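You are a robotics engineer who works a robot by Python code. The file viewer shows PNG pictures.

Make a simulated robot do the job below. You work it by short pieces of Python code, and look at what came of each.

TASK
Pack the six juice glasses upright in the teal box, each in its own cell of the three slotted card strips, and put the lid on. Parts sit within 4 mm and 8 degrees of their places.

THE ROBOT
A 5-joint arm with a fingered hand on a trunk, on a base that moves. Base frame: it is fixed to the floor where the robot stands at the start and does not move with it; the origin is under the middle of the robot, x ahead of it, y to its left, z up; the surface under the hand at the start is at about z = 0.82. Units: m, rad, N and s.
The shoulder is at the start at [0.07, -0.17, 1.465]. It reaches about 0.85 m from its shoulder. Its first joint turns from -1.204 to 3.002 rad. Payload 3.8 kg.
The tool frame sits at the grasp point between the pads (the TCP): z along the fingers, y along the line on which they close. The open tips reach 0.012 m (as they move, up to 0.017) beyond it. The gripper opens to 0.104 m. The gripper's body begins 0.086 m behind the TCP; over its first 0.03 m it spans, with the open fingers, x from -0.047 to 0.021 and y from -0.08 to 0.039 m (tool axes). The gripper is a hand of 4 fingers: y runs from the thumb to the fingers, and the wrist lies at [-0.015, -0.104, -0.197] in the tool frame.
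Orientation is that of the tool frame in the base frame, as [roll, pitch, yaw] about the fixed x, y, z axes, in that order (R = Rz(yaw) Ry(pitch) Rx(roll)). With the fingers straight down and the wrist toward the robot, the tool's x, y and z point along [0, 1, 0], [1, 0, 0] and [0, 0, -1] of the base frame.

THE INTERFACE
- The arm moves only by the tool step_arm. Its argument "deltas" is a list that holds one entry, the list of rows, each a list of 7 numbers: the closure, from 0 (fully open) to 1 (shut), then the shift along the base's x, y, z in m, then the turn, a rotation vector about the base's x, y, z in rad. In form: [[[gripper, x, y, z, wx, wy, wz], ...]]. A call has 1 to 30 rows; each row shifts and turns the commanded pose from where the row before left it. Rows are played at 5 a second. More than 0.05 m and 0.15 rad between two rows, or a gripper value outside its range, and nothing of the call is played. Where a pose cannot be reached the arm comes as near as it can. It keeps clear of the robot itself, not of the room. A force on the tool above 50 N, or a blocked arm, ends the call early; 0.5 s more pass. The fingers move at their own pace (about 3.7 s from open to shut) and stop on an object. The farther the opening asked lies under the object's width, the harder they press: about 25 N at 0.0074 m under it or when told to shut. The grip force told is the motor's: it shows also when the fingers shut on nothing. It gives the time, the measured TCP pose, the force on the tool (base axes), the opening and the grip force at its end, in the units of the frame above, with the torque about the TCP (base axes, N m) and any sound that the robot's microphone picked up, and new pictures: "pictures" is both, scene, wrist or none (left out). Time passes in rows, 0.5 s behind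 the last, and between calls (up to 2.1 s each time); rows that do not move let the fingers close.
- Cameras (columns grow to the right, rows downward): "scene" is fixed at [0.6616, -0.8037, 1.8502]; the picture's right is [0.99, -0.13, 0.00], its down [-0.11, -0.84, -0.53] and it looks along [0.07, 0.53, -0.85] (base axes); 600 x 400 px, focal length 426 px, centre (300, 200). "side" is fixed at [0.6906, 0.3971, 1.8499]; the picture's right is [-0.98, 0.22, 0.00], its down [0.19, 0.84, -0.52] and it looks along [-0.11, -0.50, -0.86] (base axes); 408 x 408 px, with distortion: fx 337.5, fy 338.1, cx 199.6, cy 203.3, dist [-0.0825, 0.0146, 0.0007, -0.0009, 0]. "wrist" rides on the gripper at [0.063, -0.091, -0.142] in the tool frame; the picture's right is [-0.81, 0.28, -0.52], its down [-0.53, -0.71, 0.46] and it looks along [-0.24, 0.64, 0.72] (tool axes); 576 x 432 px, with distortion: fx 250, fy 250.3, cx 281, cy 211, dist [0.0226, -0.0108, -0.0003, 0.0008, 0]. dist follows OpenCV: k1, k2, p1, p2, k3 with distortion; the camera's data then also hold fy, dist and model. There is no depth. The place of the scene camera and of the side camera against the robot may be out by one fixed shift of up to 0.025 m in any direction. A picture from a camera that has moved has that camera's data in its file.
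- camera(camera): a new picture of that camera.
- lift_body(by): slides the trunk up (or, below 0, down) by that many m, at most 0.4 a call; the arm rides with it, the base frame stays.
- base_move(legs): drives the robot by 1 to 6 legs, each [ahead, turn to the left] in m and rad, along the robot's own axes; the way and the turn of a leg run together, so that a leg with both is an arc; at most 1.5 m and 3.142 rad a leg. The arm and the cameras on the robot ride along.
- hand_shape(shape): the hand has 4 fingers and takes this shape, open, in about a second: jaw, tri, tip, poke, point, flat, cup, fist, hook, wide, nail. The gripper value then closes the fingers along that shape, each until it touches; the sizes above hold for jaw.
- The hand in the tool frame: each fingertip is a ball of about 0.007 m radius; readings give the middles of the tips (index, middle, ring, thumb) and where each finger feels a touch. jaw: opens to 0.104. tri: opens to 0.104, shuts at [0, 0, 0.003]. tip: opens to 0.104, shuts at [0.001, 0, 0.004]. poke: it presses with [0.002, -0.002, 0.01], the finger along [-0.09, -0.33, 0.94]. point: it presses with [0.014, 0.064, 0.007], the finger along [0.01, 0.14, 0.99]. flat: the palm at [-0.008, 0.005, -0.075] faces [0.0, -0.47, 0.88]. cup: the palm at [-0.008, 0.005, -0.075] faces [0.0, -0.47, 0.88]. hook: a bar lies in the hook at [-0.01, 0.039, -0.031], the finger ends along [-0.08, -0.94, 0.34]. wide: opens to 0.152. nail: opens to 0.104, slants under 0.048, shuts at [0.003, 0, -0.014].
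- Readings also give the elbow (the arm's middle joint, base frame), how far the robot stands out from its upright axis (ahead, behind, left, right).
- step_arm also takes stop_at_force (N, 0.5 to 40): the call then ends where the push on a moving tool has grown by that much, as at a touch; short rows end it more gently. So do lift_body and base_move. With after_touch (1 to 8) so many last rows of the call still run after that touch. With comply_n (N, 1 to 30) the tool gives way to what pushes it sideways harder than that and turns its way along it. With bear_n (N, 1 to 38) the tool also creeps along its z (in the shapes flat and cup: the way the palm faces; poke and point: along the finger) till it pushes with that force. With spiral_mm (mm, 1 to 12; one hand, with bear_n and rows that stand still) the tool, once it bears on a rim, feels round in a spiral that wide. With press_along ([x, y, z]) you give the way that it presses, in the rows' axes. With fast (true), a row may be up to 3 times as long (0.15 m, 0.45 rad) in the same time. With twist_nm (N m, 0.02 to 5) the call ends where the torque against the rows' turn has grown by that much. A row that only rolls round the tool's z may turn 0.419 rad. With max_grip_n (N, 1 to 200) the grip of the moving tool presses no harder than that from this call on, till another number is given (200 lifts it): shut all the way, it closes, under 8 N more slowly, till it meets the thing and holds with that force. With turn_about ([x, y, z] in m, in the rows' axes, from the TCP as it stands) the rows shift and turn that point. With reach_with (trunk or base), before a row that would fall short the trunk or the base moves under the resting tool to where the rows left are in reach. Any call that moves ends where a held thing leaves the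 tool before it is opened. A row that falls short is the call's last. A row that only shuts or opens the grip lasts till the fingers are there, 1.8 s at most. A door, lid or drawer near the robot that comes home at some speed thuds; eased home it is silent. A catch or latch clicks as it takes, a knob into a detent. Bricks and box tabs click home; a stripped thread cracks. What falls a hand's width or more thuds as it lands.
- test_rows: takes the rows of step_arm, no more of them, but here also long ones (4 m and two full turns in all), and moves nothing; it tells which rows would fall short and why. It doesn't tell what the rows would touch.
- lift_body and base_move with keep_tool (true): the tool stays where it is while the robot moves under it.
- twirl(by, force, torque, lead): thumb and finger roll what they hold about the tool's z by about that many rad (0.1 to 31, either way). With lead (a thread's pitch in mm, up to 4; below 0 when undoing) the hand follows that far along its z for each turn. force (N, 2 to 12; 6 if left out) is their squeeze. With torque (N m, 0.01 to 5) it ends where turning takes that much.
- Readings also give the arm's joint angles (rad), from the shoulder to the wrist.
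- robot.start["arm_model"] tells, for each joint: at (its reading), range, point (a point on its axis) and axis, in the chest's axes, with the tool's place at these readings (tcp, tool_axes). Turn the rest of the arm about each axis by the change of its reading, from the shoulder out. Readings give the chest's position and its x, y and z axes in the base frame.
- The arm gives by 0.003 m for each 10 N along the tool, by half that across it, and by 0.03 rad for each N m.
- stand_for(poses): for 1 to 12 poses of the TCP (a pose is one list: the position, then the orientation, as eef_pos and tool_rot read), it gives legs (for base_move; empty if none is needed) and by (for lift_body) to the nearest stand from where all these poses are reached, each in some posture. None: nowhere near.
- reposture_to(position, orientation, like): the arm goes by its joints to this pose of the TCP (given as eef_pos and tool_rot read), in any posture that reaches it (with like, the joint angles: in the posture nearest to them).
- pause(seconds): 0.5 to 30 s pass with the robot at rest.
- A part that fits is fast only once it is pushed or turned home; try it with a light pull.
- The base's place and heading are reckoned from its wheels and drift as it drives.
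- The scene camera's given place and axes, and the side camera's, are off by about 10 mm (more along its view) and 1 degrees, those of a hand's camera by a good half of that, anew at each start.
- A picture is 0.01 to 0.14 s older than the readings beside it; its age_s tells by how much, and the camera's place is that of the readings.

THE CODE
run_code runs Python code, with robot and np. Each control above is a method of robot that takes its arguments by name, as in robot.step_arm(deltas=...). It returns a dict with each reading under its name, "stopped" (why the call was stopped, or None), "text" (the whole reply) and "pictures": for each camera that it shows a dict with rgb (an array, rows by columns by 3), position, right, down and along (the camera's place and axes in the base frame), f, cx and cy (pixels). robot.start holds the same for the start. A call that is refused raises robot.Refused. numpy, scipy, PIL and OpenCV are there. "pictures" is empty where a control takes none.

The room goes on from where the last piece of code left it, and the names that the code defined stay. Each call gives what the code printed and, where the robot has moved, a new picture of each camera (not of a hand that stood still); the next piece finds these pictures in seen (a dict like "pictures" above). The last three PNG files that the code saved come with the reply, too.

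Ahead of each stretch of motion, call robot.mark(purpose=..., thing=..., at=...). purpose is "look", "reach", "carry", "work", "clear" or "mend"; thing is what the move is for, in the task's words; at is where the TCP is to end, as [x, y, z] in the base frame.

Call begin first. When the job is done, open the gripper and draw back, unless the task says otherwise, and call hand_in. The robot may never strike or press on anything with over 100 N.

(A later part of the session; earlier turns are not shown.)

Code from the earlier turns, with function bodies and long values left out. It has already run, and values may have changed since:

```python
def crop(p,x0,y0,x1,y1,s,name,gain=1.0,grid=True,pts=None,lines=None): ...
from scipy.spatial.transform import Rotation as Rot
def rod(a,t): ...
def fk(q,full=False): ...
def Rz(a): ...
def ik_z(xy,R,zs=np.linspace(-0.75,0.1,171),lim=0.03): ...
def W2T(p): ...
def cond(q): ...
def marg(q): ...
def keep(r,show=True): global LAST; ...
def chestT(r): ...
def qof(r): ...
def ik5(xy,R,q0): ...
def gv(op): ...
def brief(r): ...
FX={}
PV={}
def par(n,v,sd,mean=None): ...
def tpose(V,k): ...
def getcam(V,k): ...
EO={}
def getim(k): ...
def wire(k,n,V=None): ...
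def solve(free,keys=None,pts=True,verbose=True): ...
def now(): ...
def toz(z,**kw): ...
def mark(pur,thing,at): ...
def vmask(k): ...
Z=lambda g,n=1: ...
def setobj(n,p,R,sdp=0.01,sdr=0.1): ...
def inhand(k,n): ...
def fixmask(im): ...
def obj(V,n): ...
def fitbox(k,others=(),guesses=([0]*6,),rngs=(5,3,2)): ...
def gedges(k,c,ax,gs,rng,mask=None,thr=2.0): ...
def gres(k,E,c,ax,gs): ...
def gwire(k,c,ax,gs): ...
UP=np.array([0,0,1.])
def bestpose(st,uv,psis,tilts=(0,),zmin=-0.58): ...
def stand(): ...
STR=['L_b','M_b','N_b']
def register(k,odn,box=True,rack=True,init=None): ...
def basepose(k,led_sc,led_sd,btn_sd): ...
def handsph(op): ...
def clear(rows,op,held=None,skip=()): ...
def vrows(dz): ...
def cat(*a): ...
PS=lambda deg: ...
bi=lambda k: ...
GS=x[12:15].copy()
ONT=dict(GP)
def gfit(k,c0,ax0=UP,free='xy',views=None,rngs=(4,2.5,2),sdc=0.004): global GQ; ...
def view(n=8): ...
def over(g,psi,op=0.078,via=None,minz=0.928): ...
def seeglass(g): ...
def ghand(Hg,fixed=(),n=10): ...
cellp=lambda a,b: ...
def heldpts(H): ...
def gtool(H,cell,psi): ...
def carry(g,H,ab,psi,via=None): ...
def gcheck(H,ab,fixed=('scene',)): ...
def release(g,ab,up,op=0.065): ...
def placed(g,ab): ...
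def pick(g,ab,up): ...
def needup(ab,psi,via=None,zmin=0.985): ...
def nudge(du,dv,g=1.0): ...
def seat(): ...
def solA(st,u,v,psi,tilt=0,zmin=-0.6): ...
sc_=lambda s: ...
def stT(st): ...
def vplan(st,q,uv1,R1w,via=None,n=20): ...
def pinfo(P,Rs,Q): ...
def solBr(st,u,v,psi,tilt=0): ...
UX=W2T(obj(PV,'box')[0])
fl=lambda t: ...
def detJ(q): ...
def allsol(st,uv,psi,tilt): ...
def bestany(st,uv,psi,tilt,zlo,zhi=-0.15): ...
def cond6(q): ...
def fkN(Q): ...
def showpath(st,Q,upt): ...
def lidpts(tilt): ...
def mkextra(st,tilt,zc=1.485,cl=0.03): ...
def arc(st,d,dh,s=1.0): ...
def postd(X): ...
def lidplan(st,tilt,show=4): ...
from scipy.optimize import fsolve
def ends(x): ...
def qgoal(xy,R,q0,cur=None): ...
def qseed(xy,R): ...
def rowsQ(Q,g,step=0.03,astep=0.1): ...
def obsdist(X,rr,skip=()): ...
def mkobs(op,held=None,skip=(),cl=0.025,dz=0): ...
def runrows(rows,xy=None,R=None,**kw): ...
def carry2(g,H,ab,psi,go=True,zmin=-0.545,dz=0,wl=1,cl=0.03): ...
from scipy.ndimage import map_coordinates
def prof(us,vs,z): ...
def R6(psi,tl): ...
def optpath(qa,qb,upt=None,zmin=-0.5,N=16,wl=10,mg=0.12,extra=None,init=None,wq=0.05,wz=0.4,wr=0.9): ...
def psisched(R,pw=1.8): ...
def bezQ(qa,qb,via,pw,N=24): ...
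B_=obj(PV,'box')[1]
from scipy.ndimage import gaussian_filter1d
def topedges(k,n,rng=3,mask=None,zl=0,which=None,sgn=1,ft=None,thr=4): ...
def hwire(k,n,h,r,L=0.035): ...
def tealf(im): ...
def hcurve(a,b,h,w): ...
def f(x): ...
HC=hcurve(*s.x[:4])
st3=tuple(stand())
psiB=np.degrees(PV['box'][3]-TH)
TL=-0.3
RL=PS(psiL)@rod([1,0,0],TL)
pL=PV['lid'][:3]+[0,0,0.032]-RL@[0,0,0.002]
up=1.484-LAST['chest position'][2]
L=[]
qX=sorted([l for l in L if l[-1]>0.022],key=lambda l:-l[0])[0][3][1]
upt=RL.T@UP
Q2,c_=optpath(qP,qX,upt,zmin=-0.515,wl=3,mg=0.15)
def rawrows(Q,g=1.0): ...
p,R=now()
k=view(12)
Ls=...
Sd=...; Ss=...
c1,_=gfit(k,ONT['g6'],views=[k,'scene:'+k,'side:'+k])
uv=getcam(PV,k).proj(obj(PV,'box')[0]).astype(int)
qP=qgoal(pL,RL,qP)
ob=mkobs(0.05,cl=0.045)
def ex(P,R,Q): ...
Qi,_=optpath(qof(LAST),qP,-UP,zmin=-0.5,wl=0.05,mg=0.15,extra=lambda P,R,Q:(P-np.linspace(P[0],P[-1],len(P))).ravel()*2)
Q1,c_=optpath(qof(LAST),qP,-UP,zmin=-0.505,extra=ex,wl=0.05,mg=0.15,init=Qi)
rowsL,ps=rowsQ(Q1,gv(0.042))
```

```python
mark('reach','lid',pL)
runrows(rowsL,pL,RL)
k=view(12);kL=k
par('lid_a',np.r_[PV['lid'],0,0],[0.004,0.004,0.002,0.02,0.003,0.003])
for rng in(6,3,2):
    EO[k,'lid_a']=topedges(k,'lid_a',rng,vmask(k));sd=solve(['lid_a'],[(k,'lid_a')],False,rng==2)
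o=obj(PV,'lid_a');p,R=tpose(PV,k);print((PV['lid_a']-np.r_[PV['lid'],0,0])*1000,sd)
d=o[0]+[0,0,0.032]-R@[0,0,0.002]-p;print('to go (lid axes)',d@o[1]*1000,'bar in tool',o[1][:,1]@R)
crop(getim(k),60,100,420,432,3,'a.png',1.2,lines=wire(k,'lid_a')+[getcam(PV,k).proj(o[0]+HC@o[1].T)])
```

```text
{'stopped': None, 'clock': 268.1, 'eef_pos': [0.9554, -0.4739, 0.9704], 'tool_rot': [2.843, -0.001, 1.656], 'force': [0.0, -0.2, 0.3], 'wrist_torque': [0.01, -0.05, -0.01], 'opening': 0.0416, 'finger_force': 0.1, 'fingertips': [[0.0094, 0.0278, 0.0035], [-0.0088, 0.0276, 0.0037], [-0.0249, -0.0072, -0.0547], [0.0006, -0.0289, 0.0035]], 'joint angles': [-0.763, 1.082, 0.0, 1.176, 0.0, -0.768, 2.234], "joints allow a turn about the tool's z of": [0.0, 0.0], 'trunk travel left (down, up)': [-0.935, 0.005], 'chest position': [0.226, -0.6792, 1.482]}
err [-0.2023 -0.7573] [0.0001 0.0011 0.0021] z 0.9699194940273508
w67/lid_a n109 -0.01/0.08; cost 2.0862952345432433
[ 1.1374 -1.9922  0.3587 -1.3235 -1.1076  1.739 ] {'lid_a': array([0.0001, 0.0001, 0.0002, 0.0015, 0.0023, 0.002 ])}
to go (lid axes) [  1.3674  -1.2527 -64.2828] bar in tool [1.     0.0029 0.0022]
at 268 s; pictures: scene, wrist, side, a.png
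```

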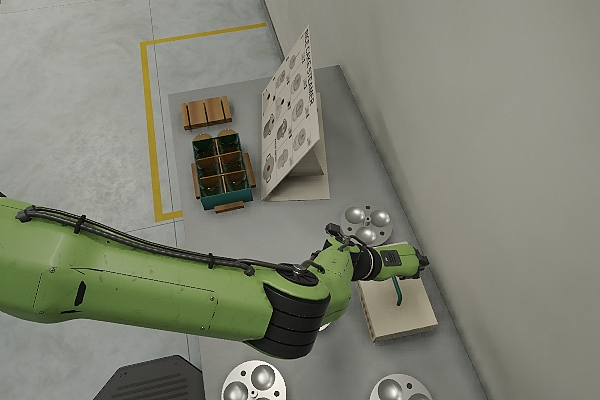

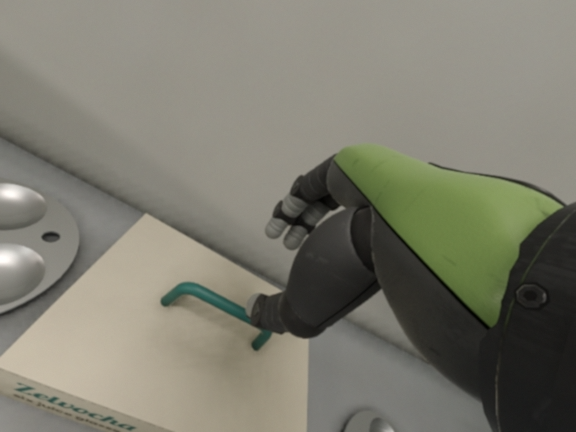

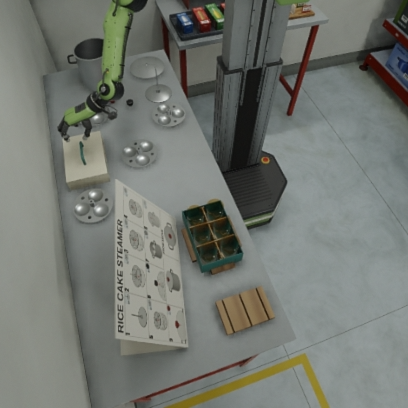

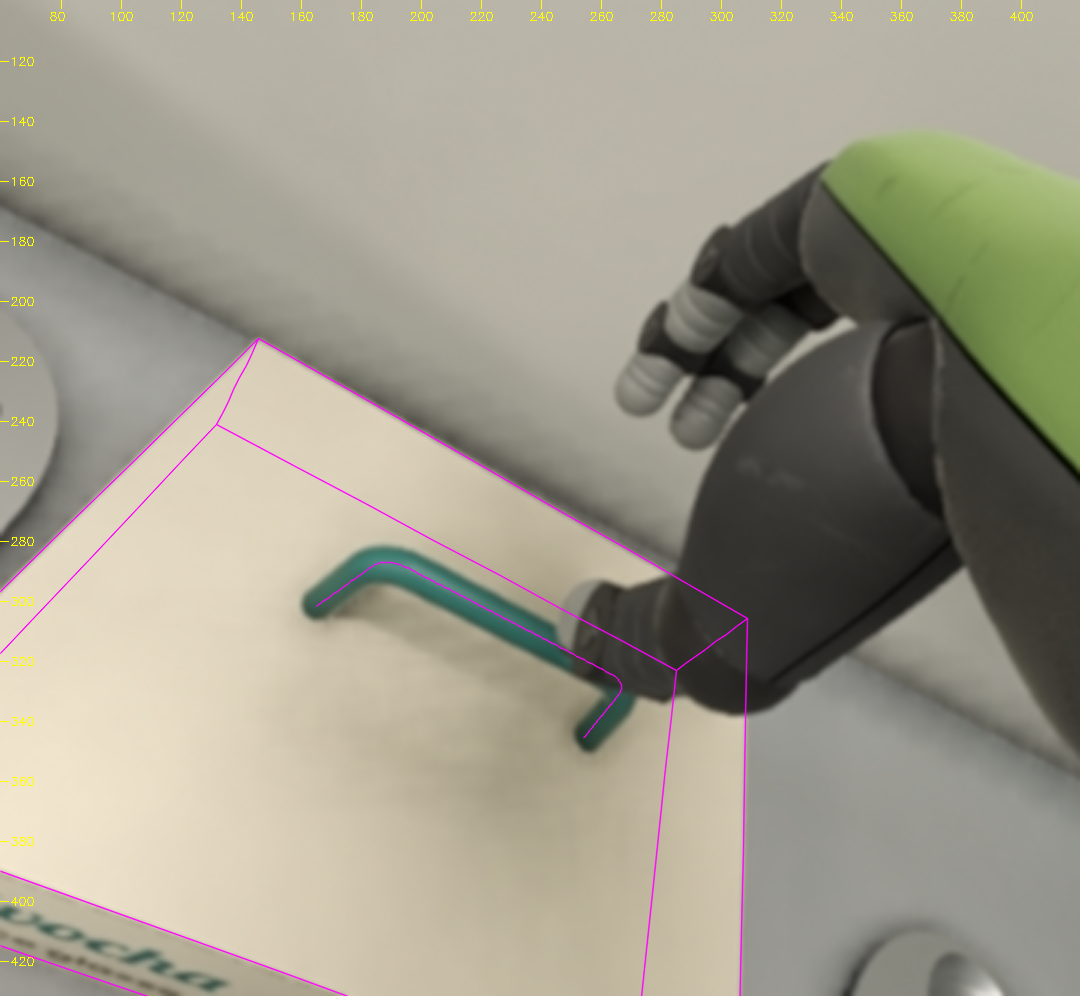

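```python
c=getcam(PV,k);F=np.array(getim(k),float)[...,0];hs=np.arange(0.018,0.05,0.0003)
X=np.array([[o[0]+o[1]@[0,y,h] for h in hs] for y in np.linspace(-0.005,0.025,15)]);uv=c.proj(X.reshape(-1,3)).reshape(15,-1,2);pr=map_coordinates(F,[uv[...,1],uv[...,0]],order=1).mean(0)
g=gaussian_filter1d(pr,2,order=1);a,b=hs[g.argmin()],hs[g.argmax()];HH=(a+b)/2;print('bar height',HH,b-a);assert 0.031<HH<0.036
zg=o[0][2]+HH+0.0017;print(zg)
toz(zg)
k=view(12)
par('lid_a',np.r_[PV['lid_a'][:4],0,0],[0.004,0.004,0.002,0.02,0.003,0.003])
for rng in(6,3,2):
    EO[k,'lid_a']=topedges(k,'lid_a',rng,vmask(k));sd=solve(['lid_a'],[(k,'lid_a')],False,rng==2)
o=obj(PV,'lid_a');p,R=tpose(PV,k);print('bar centre in tool',(o[0]+[0,0,HH]-p)@R*1000)
crop(getim(k),60,100,420,432,3,'a.png',1.2,lines=wire(k,'lid_a')+[getcam(PV,k).proj(o[0]+(HC*[1,1,HH/HC[:,2].max()])@o[1].T)])
```

```text
bar height 0.03150000000000008 0.016200000000000093
0.9049245551654161
{'stopped': None, 'clock': 269.4, 'eef_pos': [0.9568, -0.4746, 0.9052], 'tool_rot': [2.841, 0.001, 1.657], 'force': [0.6, 0.2, 0.0], 'wrist_torque': [-0.01, 0.02, 0.03], 'opening': 0.0416, 'finger_force': 0.0, 'fingertips': [[0.0094, 0.0278, 0.0035], [-0.0088, 0.0276, 0.0037], [-0.0249, -0.0072, -0.0547], [0.0006, -0.0289, 0.0035]], 'joint angles': [-0.763, 1.082, 0.0, 1.176, 0.0, -0.768, 2.234], 'trunk travel left (down, up)': [-0.87, 0.07], 'chest position': [0.2262, -0.6767, 1.4183]}
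w68/lid_a n106 -0.01/0.09; cost 2.969543675101556
bar centre in tool [-1.0995  0.9041  3.0234]
at 269 s; pictures: scene, wrist, side, a.png
```

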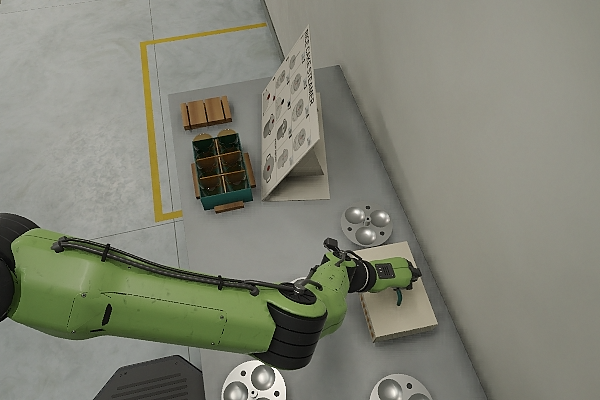

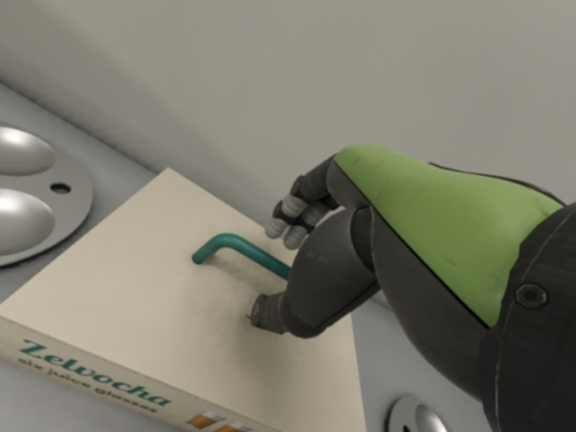

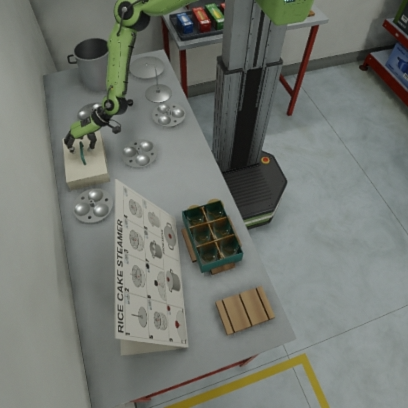

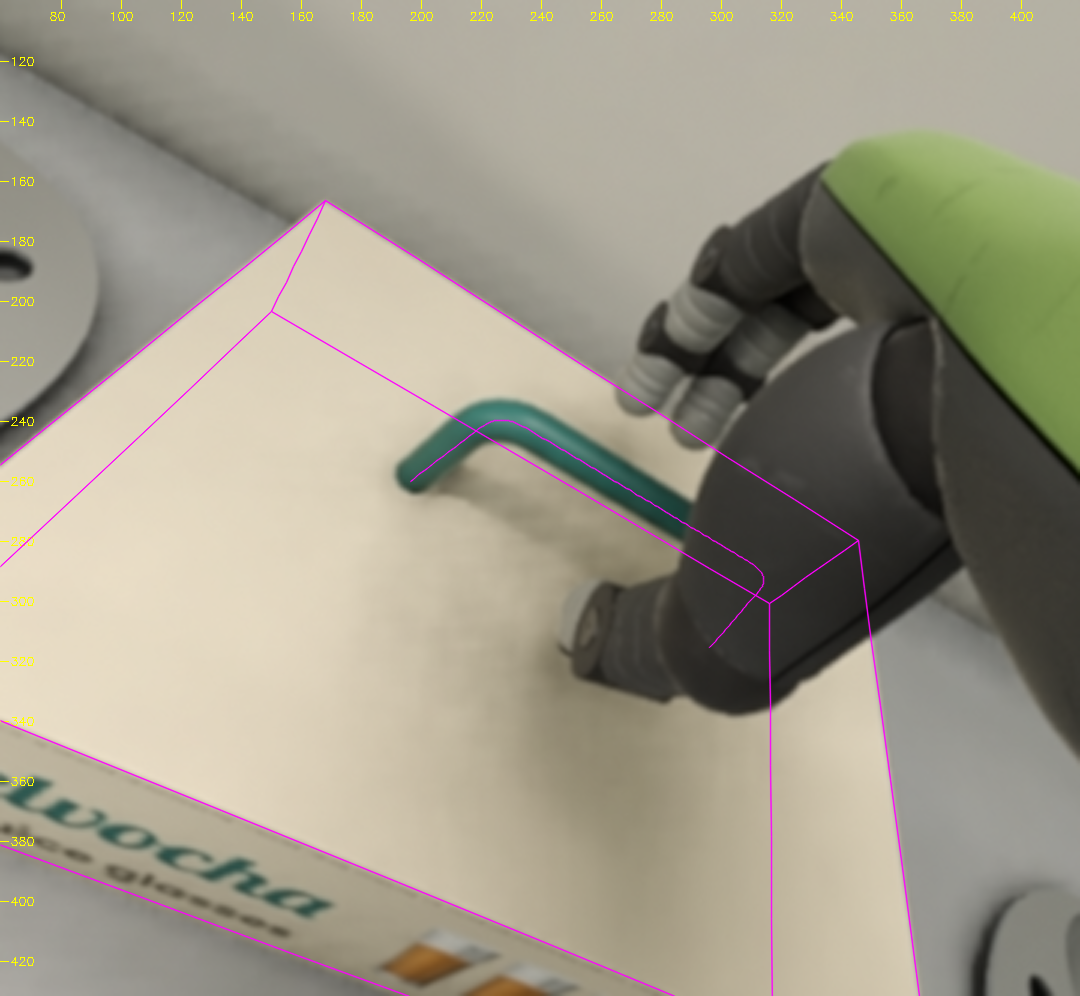

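```python
def lidfit(k,H=None,fixed=(),rngs=(6,3,2),sdp=0.003,sdr=0.05):
    p,R=tpose(PV,k)
    if H is not None: setobj('lid_a',p+R@H[0],R@H[1],sdp,sdr)
    kk=[k]+[f+':'+k for f in fixed]
    for rng in rngs:
        for q in kk: EO[q,'lid_a']=topedges(q,'lid_a',rng if q==k else 2,vmask(k) if q==k else fixmask(getim(q)))
        solve(['lid_a'],[(q,'lid_a') for q in kk],False,rng==rngs[-1])
    o=obj(PV,'lid_a');H=inhand(k,'lid_a');print('bar in tool',(H[0]+H[1]@[0,0,HH])*1000,'lid yaw,tilts',PV['lid_a'][3:]);return H
HL=inhand(k,'lid_a')
brief(robot.lift_body(by=-0.0015))
brief(robot.step_arm(deltas=Z(1.0),max_grip_n=10))
k=view(12);HL=lidfit(k,HL);crop(getim(k),60,100,420,432,3,'b.png',1.2,lines=wire(k,'lid_a'))
assert LAST['finger_force']>7 and sum(t is not None for t in LAST['touch'])==3
pB=obj(PV,'box')[0]
mark('carry','lid',np.r_[pB[:2],0.948])
brief(robot.lift_body(by=float(1.485-LAST['chest position'][2])))
k=view(12);HL=lidfit(k,HL,rngs=(9,5,3,2));crop(getim(k),0,100,420,432,3,'a.png',1.2,lines=wire(k,'lid_a'))
```

```text
{'stopped': None, 'clock': 269.9, 'eef_pos': [0.9563, -0.4746, 0.9035], 'tool_rot': [2.845, 0.003, 1.655], 'force': [0.0, 0.1, 0.7], 'wrist_torque': [0.03, -0.01, -0.03], 'opening': 0.0416, 'finger_force': 0.0, 'fingertips': [[0.0094, 0.0278, 0.0035], [-0.0088, 0.0276, 0.0037], [-0.0249, -0.0072, -0.0547], [0.0006, -0.0289, 0.0035]], 'joint angles': [-0.749, 1.073, 0.0, 1.164, 0.0, -0.763, 2.218], 'trunk travel left (down, up)': [-0.869, 0.071], 'chest position': [0.2264, -0.6766, 1.4183]}
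{'stopped': None, 'clock': 272.4, 'eef_pos': [0.9564, -0.4746, 0.9033], 'tool_rot': [2.845, 0.001, 1.656], 'force': [-0.5, 0.3, 0.1], 'mean force': [-0.04, -0.03, 0.03], 'wrist_torque': [-0.03, 0.01, 0.01], 'opening': 0.0015, 'finger_force': 9.7, 'fingertips': [[0.0077, 0.0069, 0.004], [-0.0087, 0.0058, 0.0031], [-0.0254, -0.0072, -0.0603], [0.0004, -0.0079, 0.0037]], 'touch': [[0.0074, 0.0045, -0.001], [-0.008, 0.0031, 0.0002], None, [-0.0005, -0.0039, -0.0024]], 'joint angles': [-0.749, 1.073, 0.0, 1.164, 0.0, -0.763, 2.22], "joints allow a turn about the tool's z of": [0.0, 0.0], 'trunk travel left (down, up)': [-0.869, 0.071], 'chest position': [0.2266, -0.6766, 1.4183]}
w69/lid_a n114 0.01/0.09; cost 5.450580455298543
bar in tool [-1.4831  1.4427 -2.4716] lid yaw,tilts [ 0.0499 -0.0288 -0.0037]
{'stopped': None, 'clock': 273.6, 'eef_pos': [0.9577, -0.4754, 0.9709], 'tool_rot': [2.841, 0.001, 1.655], 'force': [0.6, -0.6, -0.7], 'wrist_torque': [-0.02, -0.02, 0.03], 'opening': 0.0014, 'finger_force': 10.0, 'fingertips': [[0.0077, 0.0069, 0.004], [-0.0078, 0.0035, 0.0029], [-0.0244, -0.0049, -0.065], [0.0001, -0.007, 0.002]], 'touch': [[0.0086, 0.0045, -0.0023], [-0.0069, 0.0028, -0.0024], None, [-0.0002, -0.0028, -0.0045]], 'joint angles': [-0.759, 1.08, 0.0, 1.171, 0.0, -0.766, 2.231], 'trunk travel left (down, up)': [-0.935, 0.005], 'chest position': [0.2247, -0.6785, 1.483]}
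w70/lid_a n113 -0.00/0.11; cost 8.608356415393658
bar in tool [-1.107   1.9157 -4.5484] lid yaw,tilts [ 0.0696 -0.1455  0.0023]
at 274 s; pictures: scene, wrist, side, b.png, a.png
```

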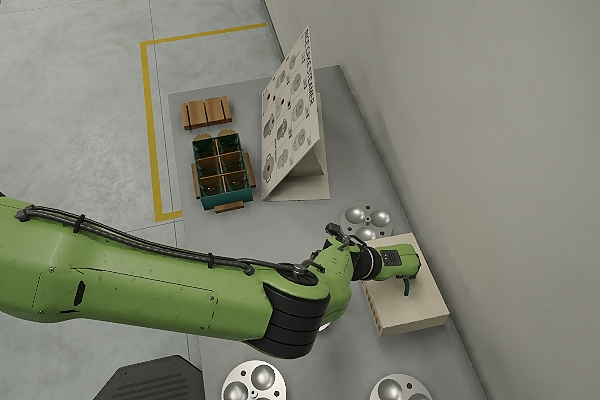

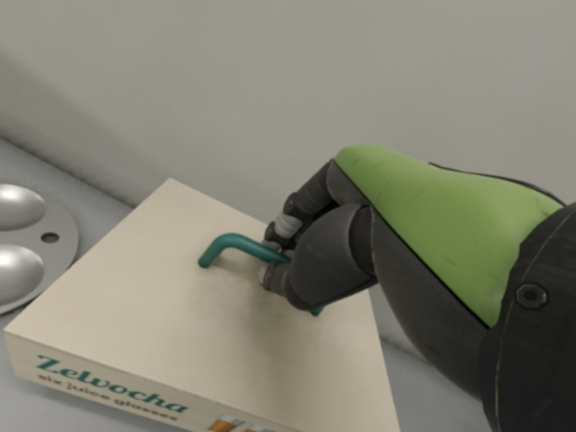

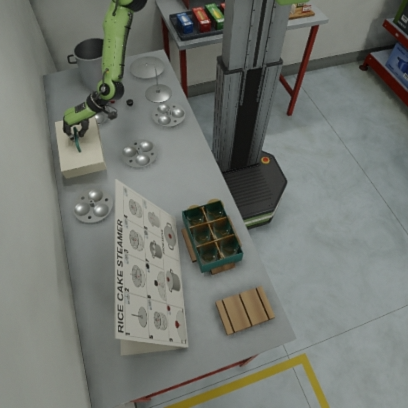

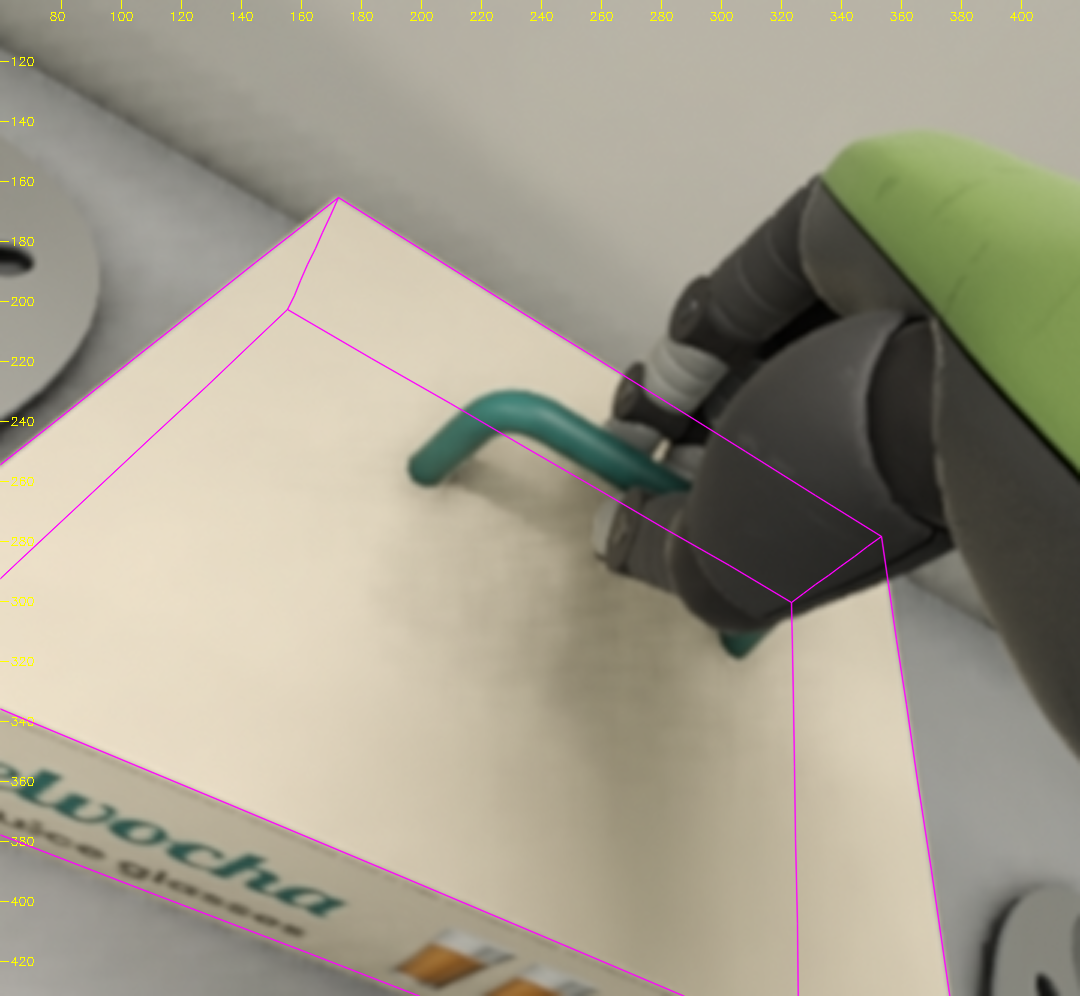

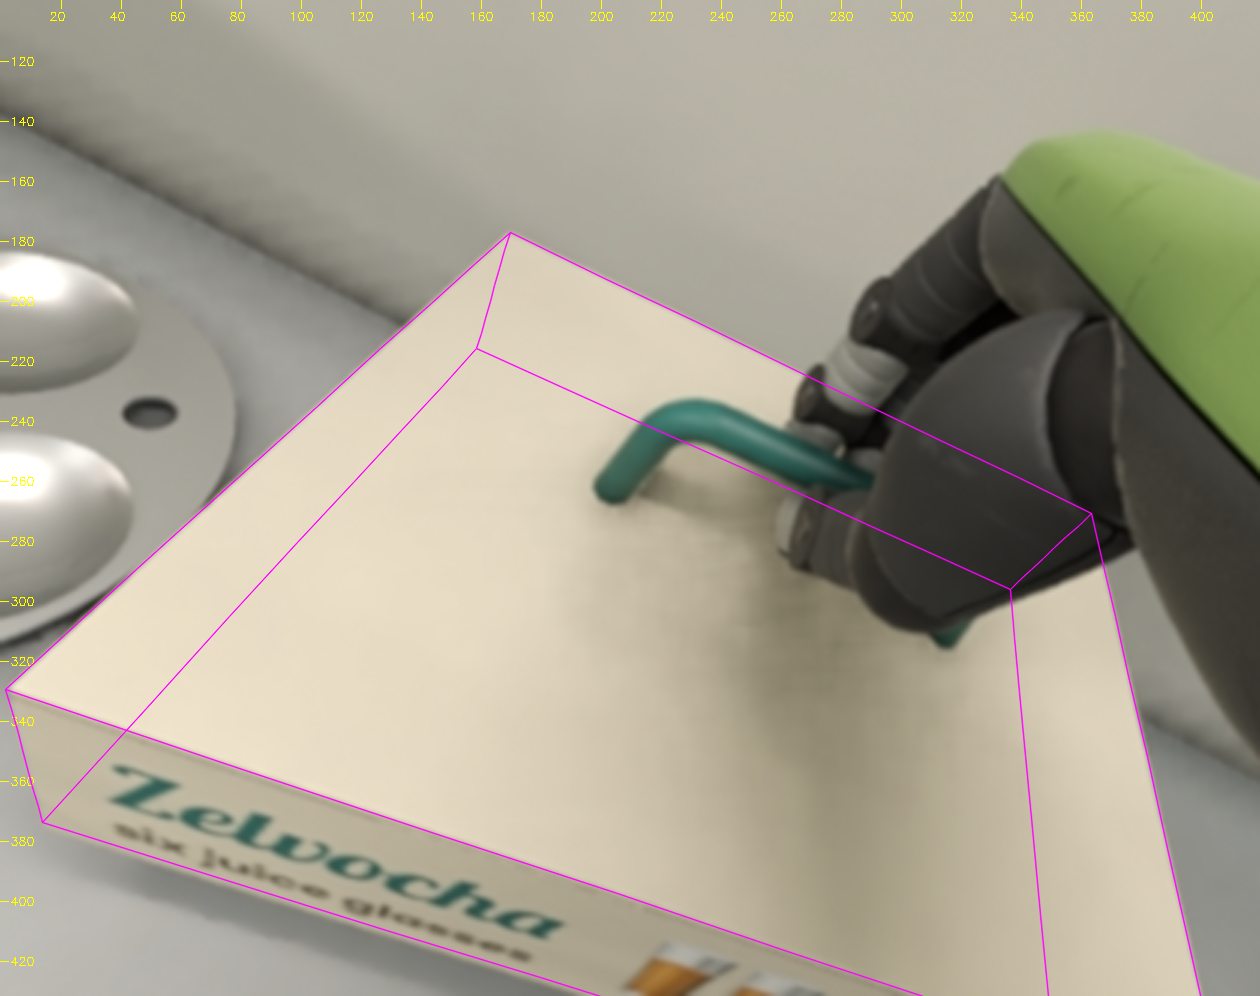

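```python
RB=obj(PV,'box')[1]
def lidtool(H): R=RB@H[1].T;return pB-R@H[0],R
def solW(st,p,R,zlo=-0.47):
    c,Rc=stT(st);a=Rc.T@(p-c);b=None
    for z,q in ik_z(a[:2],Rc.T@R,zs=np.linspace(-0.56,-0.12,23),lim=0):
        if zlo<z and q[0]<1.2 and q[4]>0:
            s=min(marg(q),cond(q))
            if b is None or s>b[0]: b=(round(float(s),3),round(float(z),3),np.round(q,3),round(float(detJ(q)),2))
    return b
def lidP(H): return H[0]+np.array([[a,b,-0.05] for a in(-0.076,0,0.076) for b in(-0.109,-0.055,0,0.055,0.109)])@H[1].T
def searchplace(H,show=8):
    pg,Rg=lidtool(H);s3=tuple(stand());L=[]
    for su in np.arange(0.0,0.21,0.02):
        for sv in np.arange(-0.56,-0.2,0.02):
            for h in range(76,118,2):
                b=solW((su,sv,h),pg,Rg,-0.465)
                if b is None or b[0]<0.12: continue
                x=fsolve(lambda x:np.array(arc(arc(s3,0.08,x[0]),x[1],x[2]))-(su,sv,h),[15,0.3,0])
                p,R=fk(b[2]);X=p+lidP(H)@R.T
                cl=min(postd(X@Rz(np.radians(s_[2])).T+[s_[0],s_[1],1.483]) for s in np.linspace(0,1,10) for s_ in[arc(s3,0.08,x[0],s),arc(arc(s3,0.08,x[0]),x[1],x[2],s)])
                rb=[(solW((su,sv,h),pg,rod(RB[:,0],t)@Rg,-0.48) or (0,))[0] for t in(-0.07,0.07)]
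                L.append((round(min(b[0],min(rb)+0.05)-0.001*(abs(x[0])+abs(x[2])),3),np.round((su,sv,h),2),np.round(x,2),b,rb,round(float(cl),3)))
    L=sorted([l for l in L if l[-1]>0.025],key=lambda l:-l[0])
    for l in L[:show]: print(l)
    return L
L=searchplace(HL)
```

```text
(np.float64(0.211), array([ 0.06, -0.42, 96.  ]), array([ 29.13,   0.21, -21.27]), (0.261, -0.418, array([-0.77 ,  1.099,  2.156, -1.746,  2.42 ]), 0.5), [0.231, 0.242], 0.035)
(np.float64(0.205), array([  0.08,  -0.42, 100.  ]), array([18.59,  0.21, -6.73]), (0.23, -0.425, array([-0.844,  1.086,  2.178, -1.777,  2.516]), 0.5), [0.207, 0.235], 0.03)
(np.float64(0.204), array([ 0.06, -0.4 , 96.  ]), array([ 27.03,   0.23, -19.17]), (0.25, -0.42, array([-0.863,  1.137,  2.18 , -1.729,  2.512]), 0.47), [0.25, 0.209], 0.029)
(np.float64(0.197), array([ 0.06, -0.4 , 94.  ]), array([ 28.52,   0.23, -22.66]), (0.248, -0.409, array([-0.813,  1.137,  2.21 , -1.759,  2.452]), 0.45), [0.217, 0.219], 0.036)
(np.float64(0.185), array([ 0.02, -0.42, 88.  ]), array([ 49.49,   0.23, -49.63]), (0.284, -0.395, array([-0.577,  1.089,  2.117, -1.699,  2.178]), 0.48), [0.264, 0.249], 0.031)
(np.float64(0.185), array([ 0.08, -0.4 , 98.  ]), array([18.34,  0.23, -8.48]), (0.212, -0.415, array([-0.891,  1.127,  2.237, -1.795,  2.551]), 0.45), [0.188, 0.183], 0.04)
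(np.float64(0.182), array([ 0.04, -0.4 , 92.  ]), array([ 36.99,   0.24, -33.13]), (0.252, -0.413, array([-0.777,  1.14 ,  2.155, -1.697,  2.403]), 0.47), [0.277, 0.215], 0.034)
(np.float64(0.181), array([ 0.04, -0.4 , 90.  ]), array([ 38.5 ,   0.24, -36.64]), (0.256, -0.401, array([-0.722,  1.134,  2.186, -1.727,  2.336]), 0.45), [0.241, 0.22], 0.028)
at 274 s; pictures: none, as the robot has not moved
```

```python
S4=(0.07,-0.415,98);pg,Rg=lidtool(HL);b=solW(S4,pg,Rg);print(b)
c4,Rc4=stT(S4);qX=ik5((Rc4.T@(pg-c4))[:2],Rc4.T@Rg,b[2])[0]
LP=lidP(HL)
Q2,c_=optpath(qof(LAST),qX,None,zmin=-0.51,mg=0.15,wz=1,extra=mkobs(0.01,LP,skip=('lid','handle'),cl=0.03))
rows,ps=rowsQ(Q2,1.0,step=0.022);cl=clear(rows,0.01,LP,skip=('lid','handle'));assert cl>0.015
runrows(rows)
k=view(12);HL0=HL;HL=lidfit(k,HL,rngs=(9,5,3,2));crop(getim(k),0,100,420,432,3,'a.png',1.2,lines=wire(k,'lid_a'))
print('turned in hand by',Rot.from_matrix(HL0[1].T@HL[1]).as_rotvec())
```

```text
(0.25, -0.422, array([-0.831,  1.102,  2.173, -1.757,  2.492]), 0.49)
n 16 max step 0.022 0.017 marg 0.20 c6 0.24 z [0.97  0.972 0.975 0.979 0.983 0.989 0.995 1.001 1.009 1.016 1.024 1.032 1.04  1.047 1.053 1.058 1.061]
{'table': 0.059, 'pl1': 0.041, 'pl2': 0.053}
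{'stopped': None, 'clock': 277.1, 'eef_pos': [0.7148, -0.4234, 1.0607], 'tool_rot': [2.839, -0.143, 1.528], 'force': [-0.2, -0.6, -1.2], 'wrist_torque': [0.02, 0.0, -0.01], 'opening': 0.0, 'finger_force': 10.2, 'fingertips': [[0.0077, 0.0066, 0.0043], [-0.0081, 0.0031, 0.0034], [-0.0245, -0.0041, -0.0662], [0.0001, -0.007, 0.002]], 'touch': [[0.0088, 0.0042, -0.0033], [-0.0075, 0.0031, -0.0014], None, [-0.0004, -0.0033, -0.0045]], 'joint angles': [-0.833, 1.105, 0.0, 2.178, 0.0, -1.761, 2.491], "joints allow a turn about the tool's z of": [0.0, 0.0], 'trunk travel left (down, up)': [-0.935, 0.005], 'chest position': [0.2263, -0.6796, 1.4827]}
w71/lid_a n114 0.04/0.12; cost 9.376373168398567
bar in tool [-0.9286  1.7921 -5.5111] lid yaw,tilts [-0.0103 -0.0891 -0.0077]
turned in hand by [-0.0872 -0.009   0.0466]
at 277 s; pictures: scene, wrist, side, a.png
```

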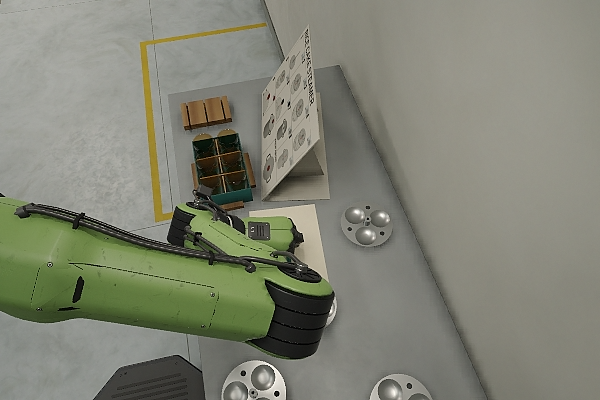

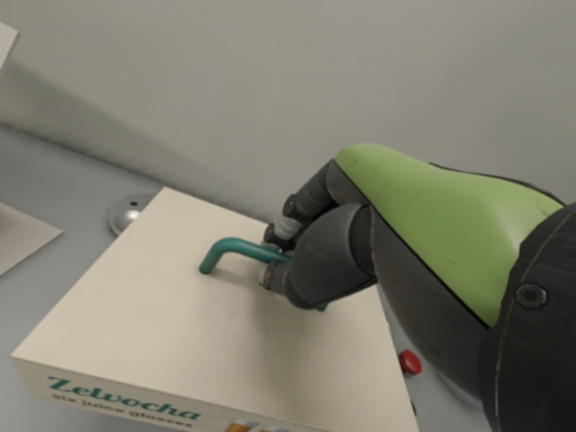

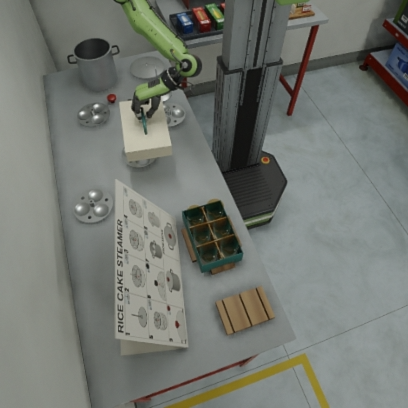

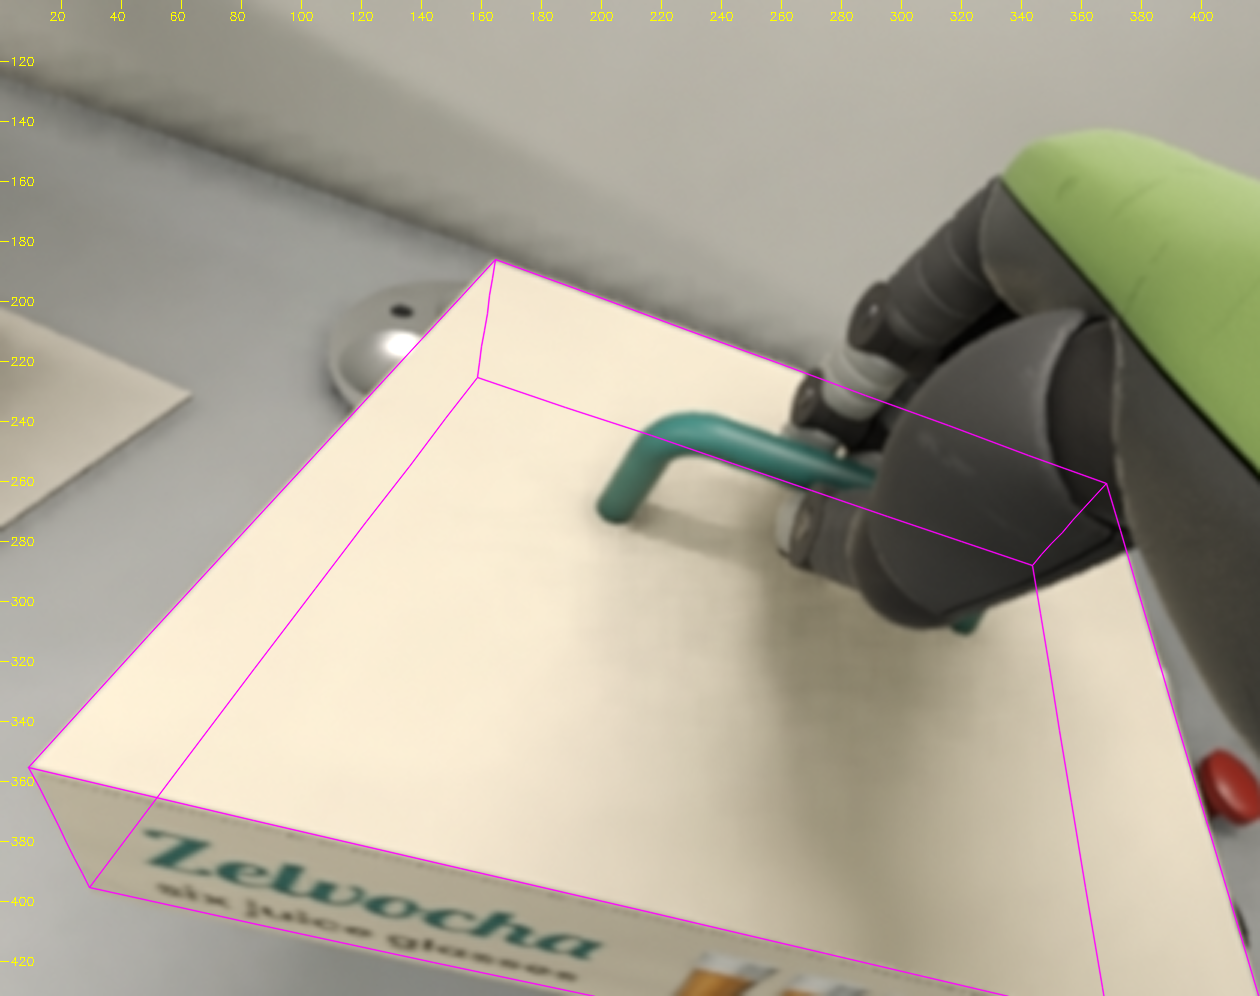

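```python
def searchplace2(H,show=8):
    pg,Rg=lidtool(H);s3=tuple(stand());L=[];p,R=fk(qof(LAST));X=p+lidP(H)@R.T
    for su in np.arange(0.02,0.15,0.01):
        for sv in np.arange(-0.52,-0.36,0.01):
            for h in range(88,110,2):
                b=solW((su,sv,h),pg,Rg,-0.465)
                if b is None or b[0]<0.12: continue
                x=fsolve(lambda x:np.array(arc(arc(s3,0.08,x[0]),x[1],x[2]))-(su,sv,h),[15,0.3,0])
                cl=min(postd(X@Rz(np.radians(s_[2])).T+[s_[0],s_[1],1.483]) for s in np.linspace(0,1,10) for s_ in[arc(s3,0.08,x[0],s),arc(arc(s3,0.08,x[0]),x[1],x[2],s)])
                rb=[(solW((su,sv,h),pg,Rz(-t/2)@rod(RB[:,0],t)@Rg,-0.48) or (0,))[0] for t in(-0.1,0.12)]
                e=(Rz(np.radians(h))@(p+R@H[0]))[:2]+[su,sv]-UX
                L.append((round(min(b[0],min(rb)+0.03)-0.001*(abs(x[0])+abs(x[2])),3),np.round((su,sv,h),2),np.round(x,3),b,rb,np.round(e,3),round(float(cl),3)))
    L=sorted([l for l in L if l[-1]>0.028],key=lambda l:-l[0])
    for l in L[:show]: print(l)
    return L
L=searchplace2(HL);p,R=now();print('lowest',(p+lidP(HL)@R.T)[:,2].min())
```

```text
(np.float64(0.285), array([  0.08,  -0.52, 108.  ]), array([28.32 ,  0.113, -8.46 ]), (0.322, -0.463, array([-0.628,  0.96 ,  1.881, -1.671,  2.481]), 0.7), [0.321, 0.315], array([-0.045, -0.029]), 0.029)
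(np.float64(0.285), array([  0.08,  -0.51, 108.  ]), array([26.171,  0.123, -6.311]), (0.317, -0.465, array([-0.664,  0.966,  1.899, -1.669,  2.511]), 0.69), [0.317, 0.314], array([-0.045, -0.019]), 0.034)
(np.float64(0.277), array([  0.08,  -0.49, 106.  ]), array([23.707,  0.142, -5.847]), (0.307, -0.453, array([-0.704,  0.993,  1.974, -1.7  ,  2.53 ]), 0.65), [0.311, 0.287], array([-0.033, -0.014]), 0.036)
(np.float64(0.274), array([  0.07,  -0.52, 106.  ]), array([ 34.921,   0.117, -17.061]), (0.326, -0.456, array([-0.597,  0.971,  1.882, -1.667,  2.438]), 0.69), [0.325, 0.322], array([-0.043, -0.044]), 0.042)
(np.float64(0.274), array([  0.07,  -0.51, 106.  ]), array([ 32.603,   0.127, -14.743]), (0.321, -0.458, array([-0.634,  0.978,  1.898, -1.663,  2.47 ]), 0.68), [0.321, 0.32], array([-0.043, -0.034]), 0.037)
(np.float64(0.272), array([  0.07,  -0.49, 104.  ]), array([ 29.835,   0.145, -13.975]), (0.316, -0.447, array([-0.672,  1.003,  1.971, -1.691,  2.487]), 0.64), [0.317, 0.298], array([-0.031, -0.029]), 0.032)
(np.float64(0.271), array([  0.07,  -0.5 , 106.  ]), array([ 30.484,   0.136, -12.624]), (0.314, -0.459, array([-0.671,  0.985,  1.915, -1.659,  2.501]), 0.67), [0.316, 0.312], array([-0.043, -0.024]), 0.033)
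(np.float64(0.271), array([  0.08,  -0.5 , 106.  ]), array([25.464,  0.132, -7.605]), (0.304, -0.452, array([-0.666,  0.984,  1.957, -1.703,  2.497]), 0.66), [0.307, 0.284], array([-0.033, -0.024]), 0.036)
lowest 0.9754130840613895
at 277 s; pictures: none, as the robot has not moved
```

```python
r=brief(robot.base_move(legs=[[0.08,float(np.radians(23.7))],[0.142,float(np.radians(-5.85))]]))
ST=4;par('odo4',PV['odo3'],0.05);print(stand(),W2T(now()[0]))
k=view(12);k4=k;HL0=HL;HL=lidfit(k,HL,rngs=(9,5,3,2))
print('turned in hand by',Rot.from_matrix(HL0[1].T@HL[1]).as_rotvec())
crop(getim(k),0,0,576,432,2,'a.png',1.2,lines=wire(k,'lid_a')+wire(k,'bout'),pts=[getcam(PV,k).proj(PV['Xdot'])])
crop(FX[k]['scene'],150,90,290,230,7,'b.png',1.4,lines=wire('scene','lid_a'));crop(FX[k]['side'],150,160,280,290,8,'c.png',1.4,lines=wire('side','lid_a'))
```

```text
{'stopped': None, 'clock': 280.2, 'eef_pos': [0.5201, -0.0765, 1.0607], 'tool_rot': [2.839, -0.145, 1.845], 'force': [-0.6, 0.0, -0.5], 'wrist_torque': [0.01, -0.01, -0.02], 'opening': 0.0, 'finger_force': 10.1, 'fingertips': [[0.0086, 0.0061, 0.0032], [-0.0081, 0.0031, 0.0034], [-0.0245, -0.0041, -0.0662], [-0.0004, -0.0062, 0.0033]], 'touch': [[0.009, 0.0045, -0.0032], [-0.0075, 0.0034, -0.0021], None, [0.0015, -0.0031, -0.0038]], 'joint angles': [-0.827, 1.1, 0.0, 2.176, 0.0, -1.765, 2.492], 'trunk travel left (down, up)': [-0.935, 0.005], 'chest position': [0.1365, -0.4738, 1.4828]}
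[  0.0778  -0.4864 106.6288] [ 0.5102 -0.1431]
w72/lid_a n101 -0.03/0.11; cost 5.940554458878695
bar in tool [-0.4465  2.1241 -5.9746] lid yaw,tilts [ 0.3501 -0.1035 -0.0285]
turned in hand by [-0.016  -0.0248  0.0435]
at 280 s; pictures: scene, wrist, side, a.png, b.png, c.png
```

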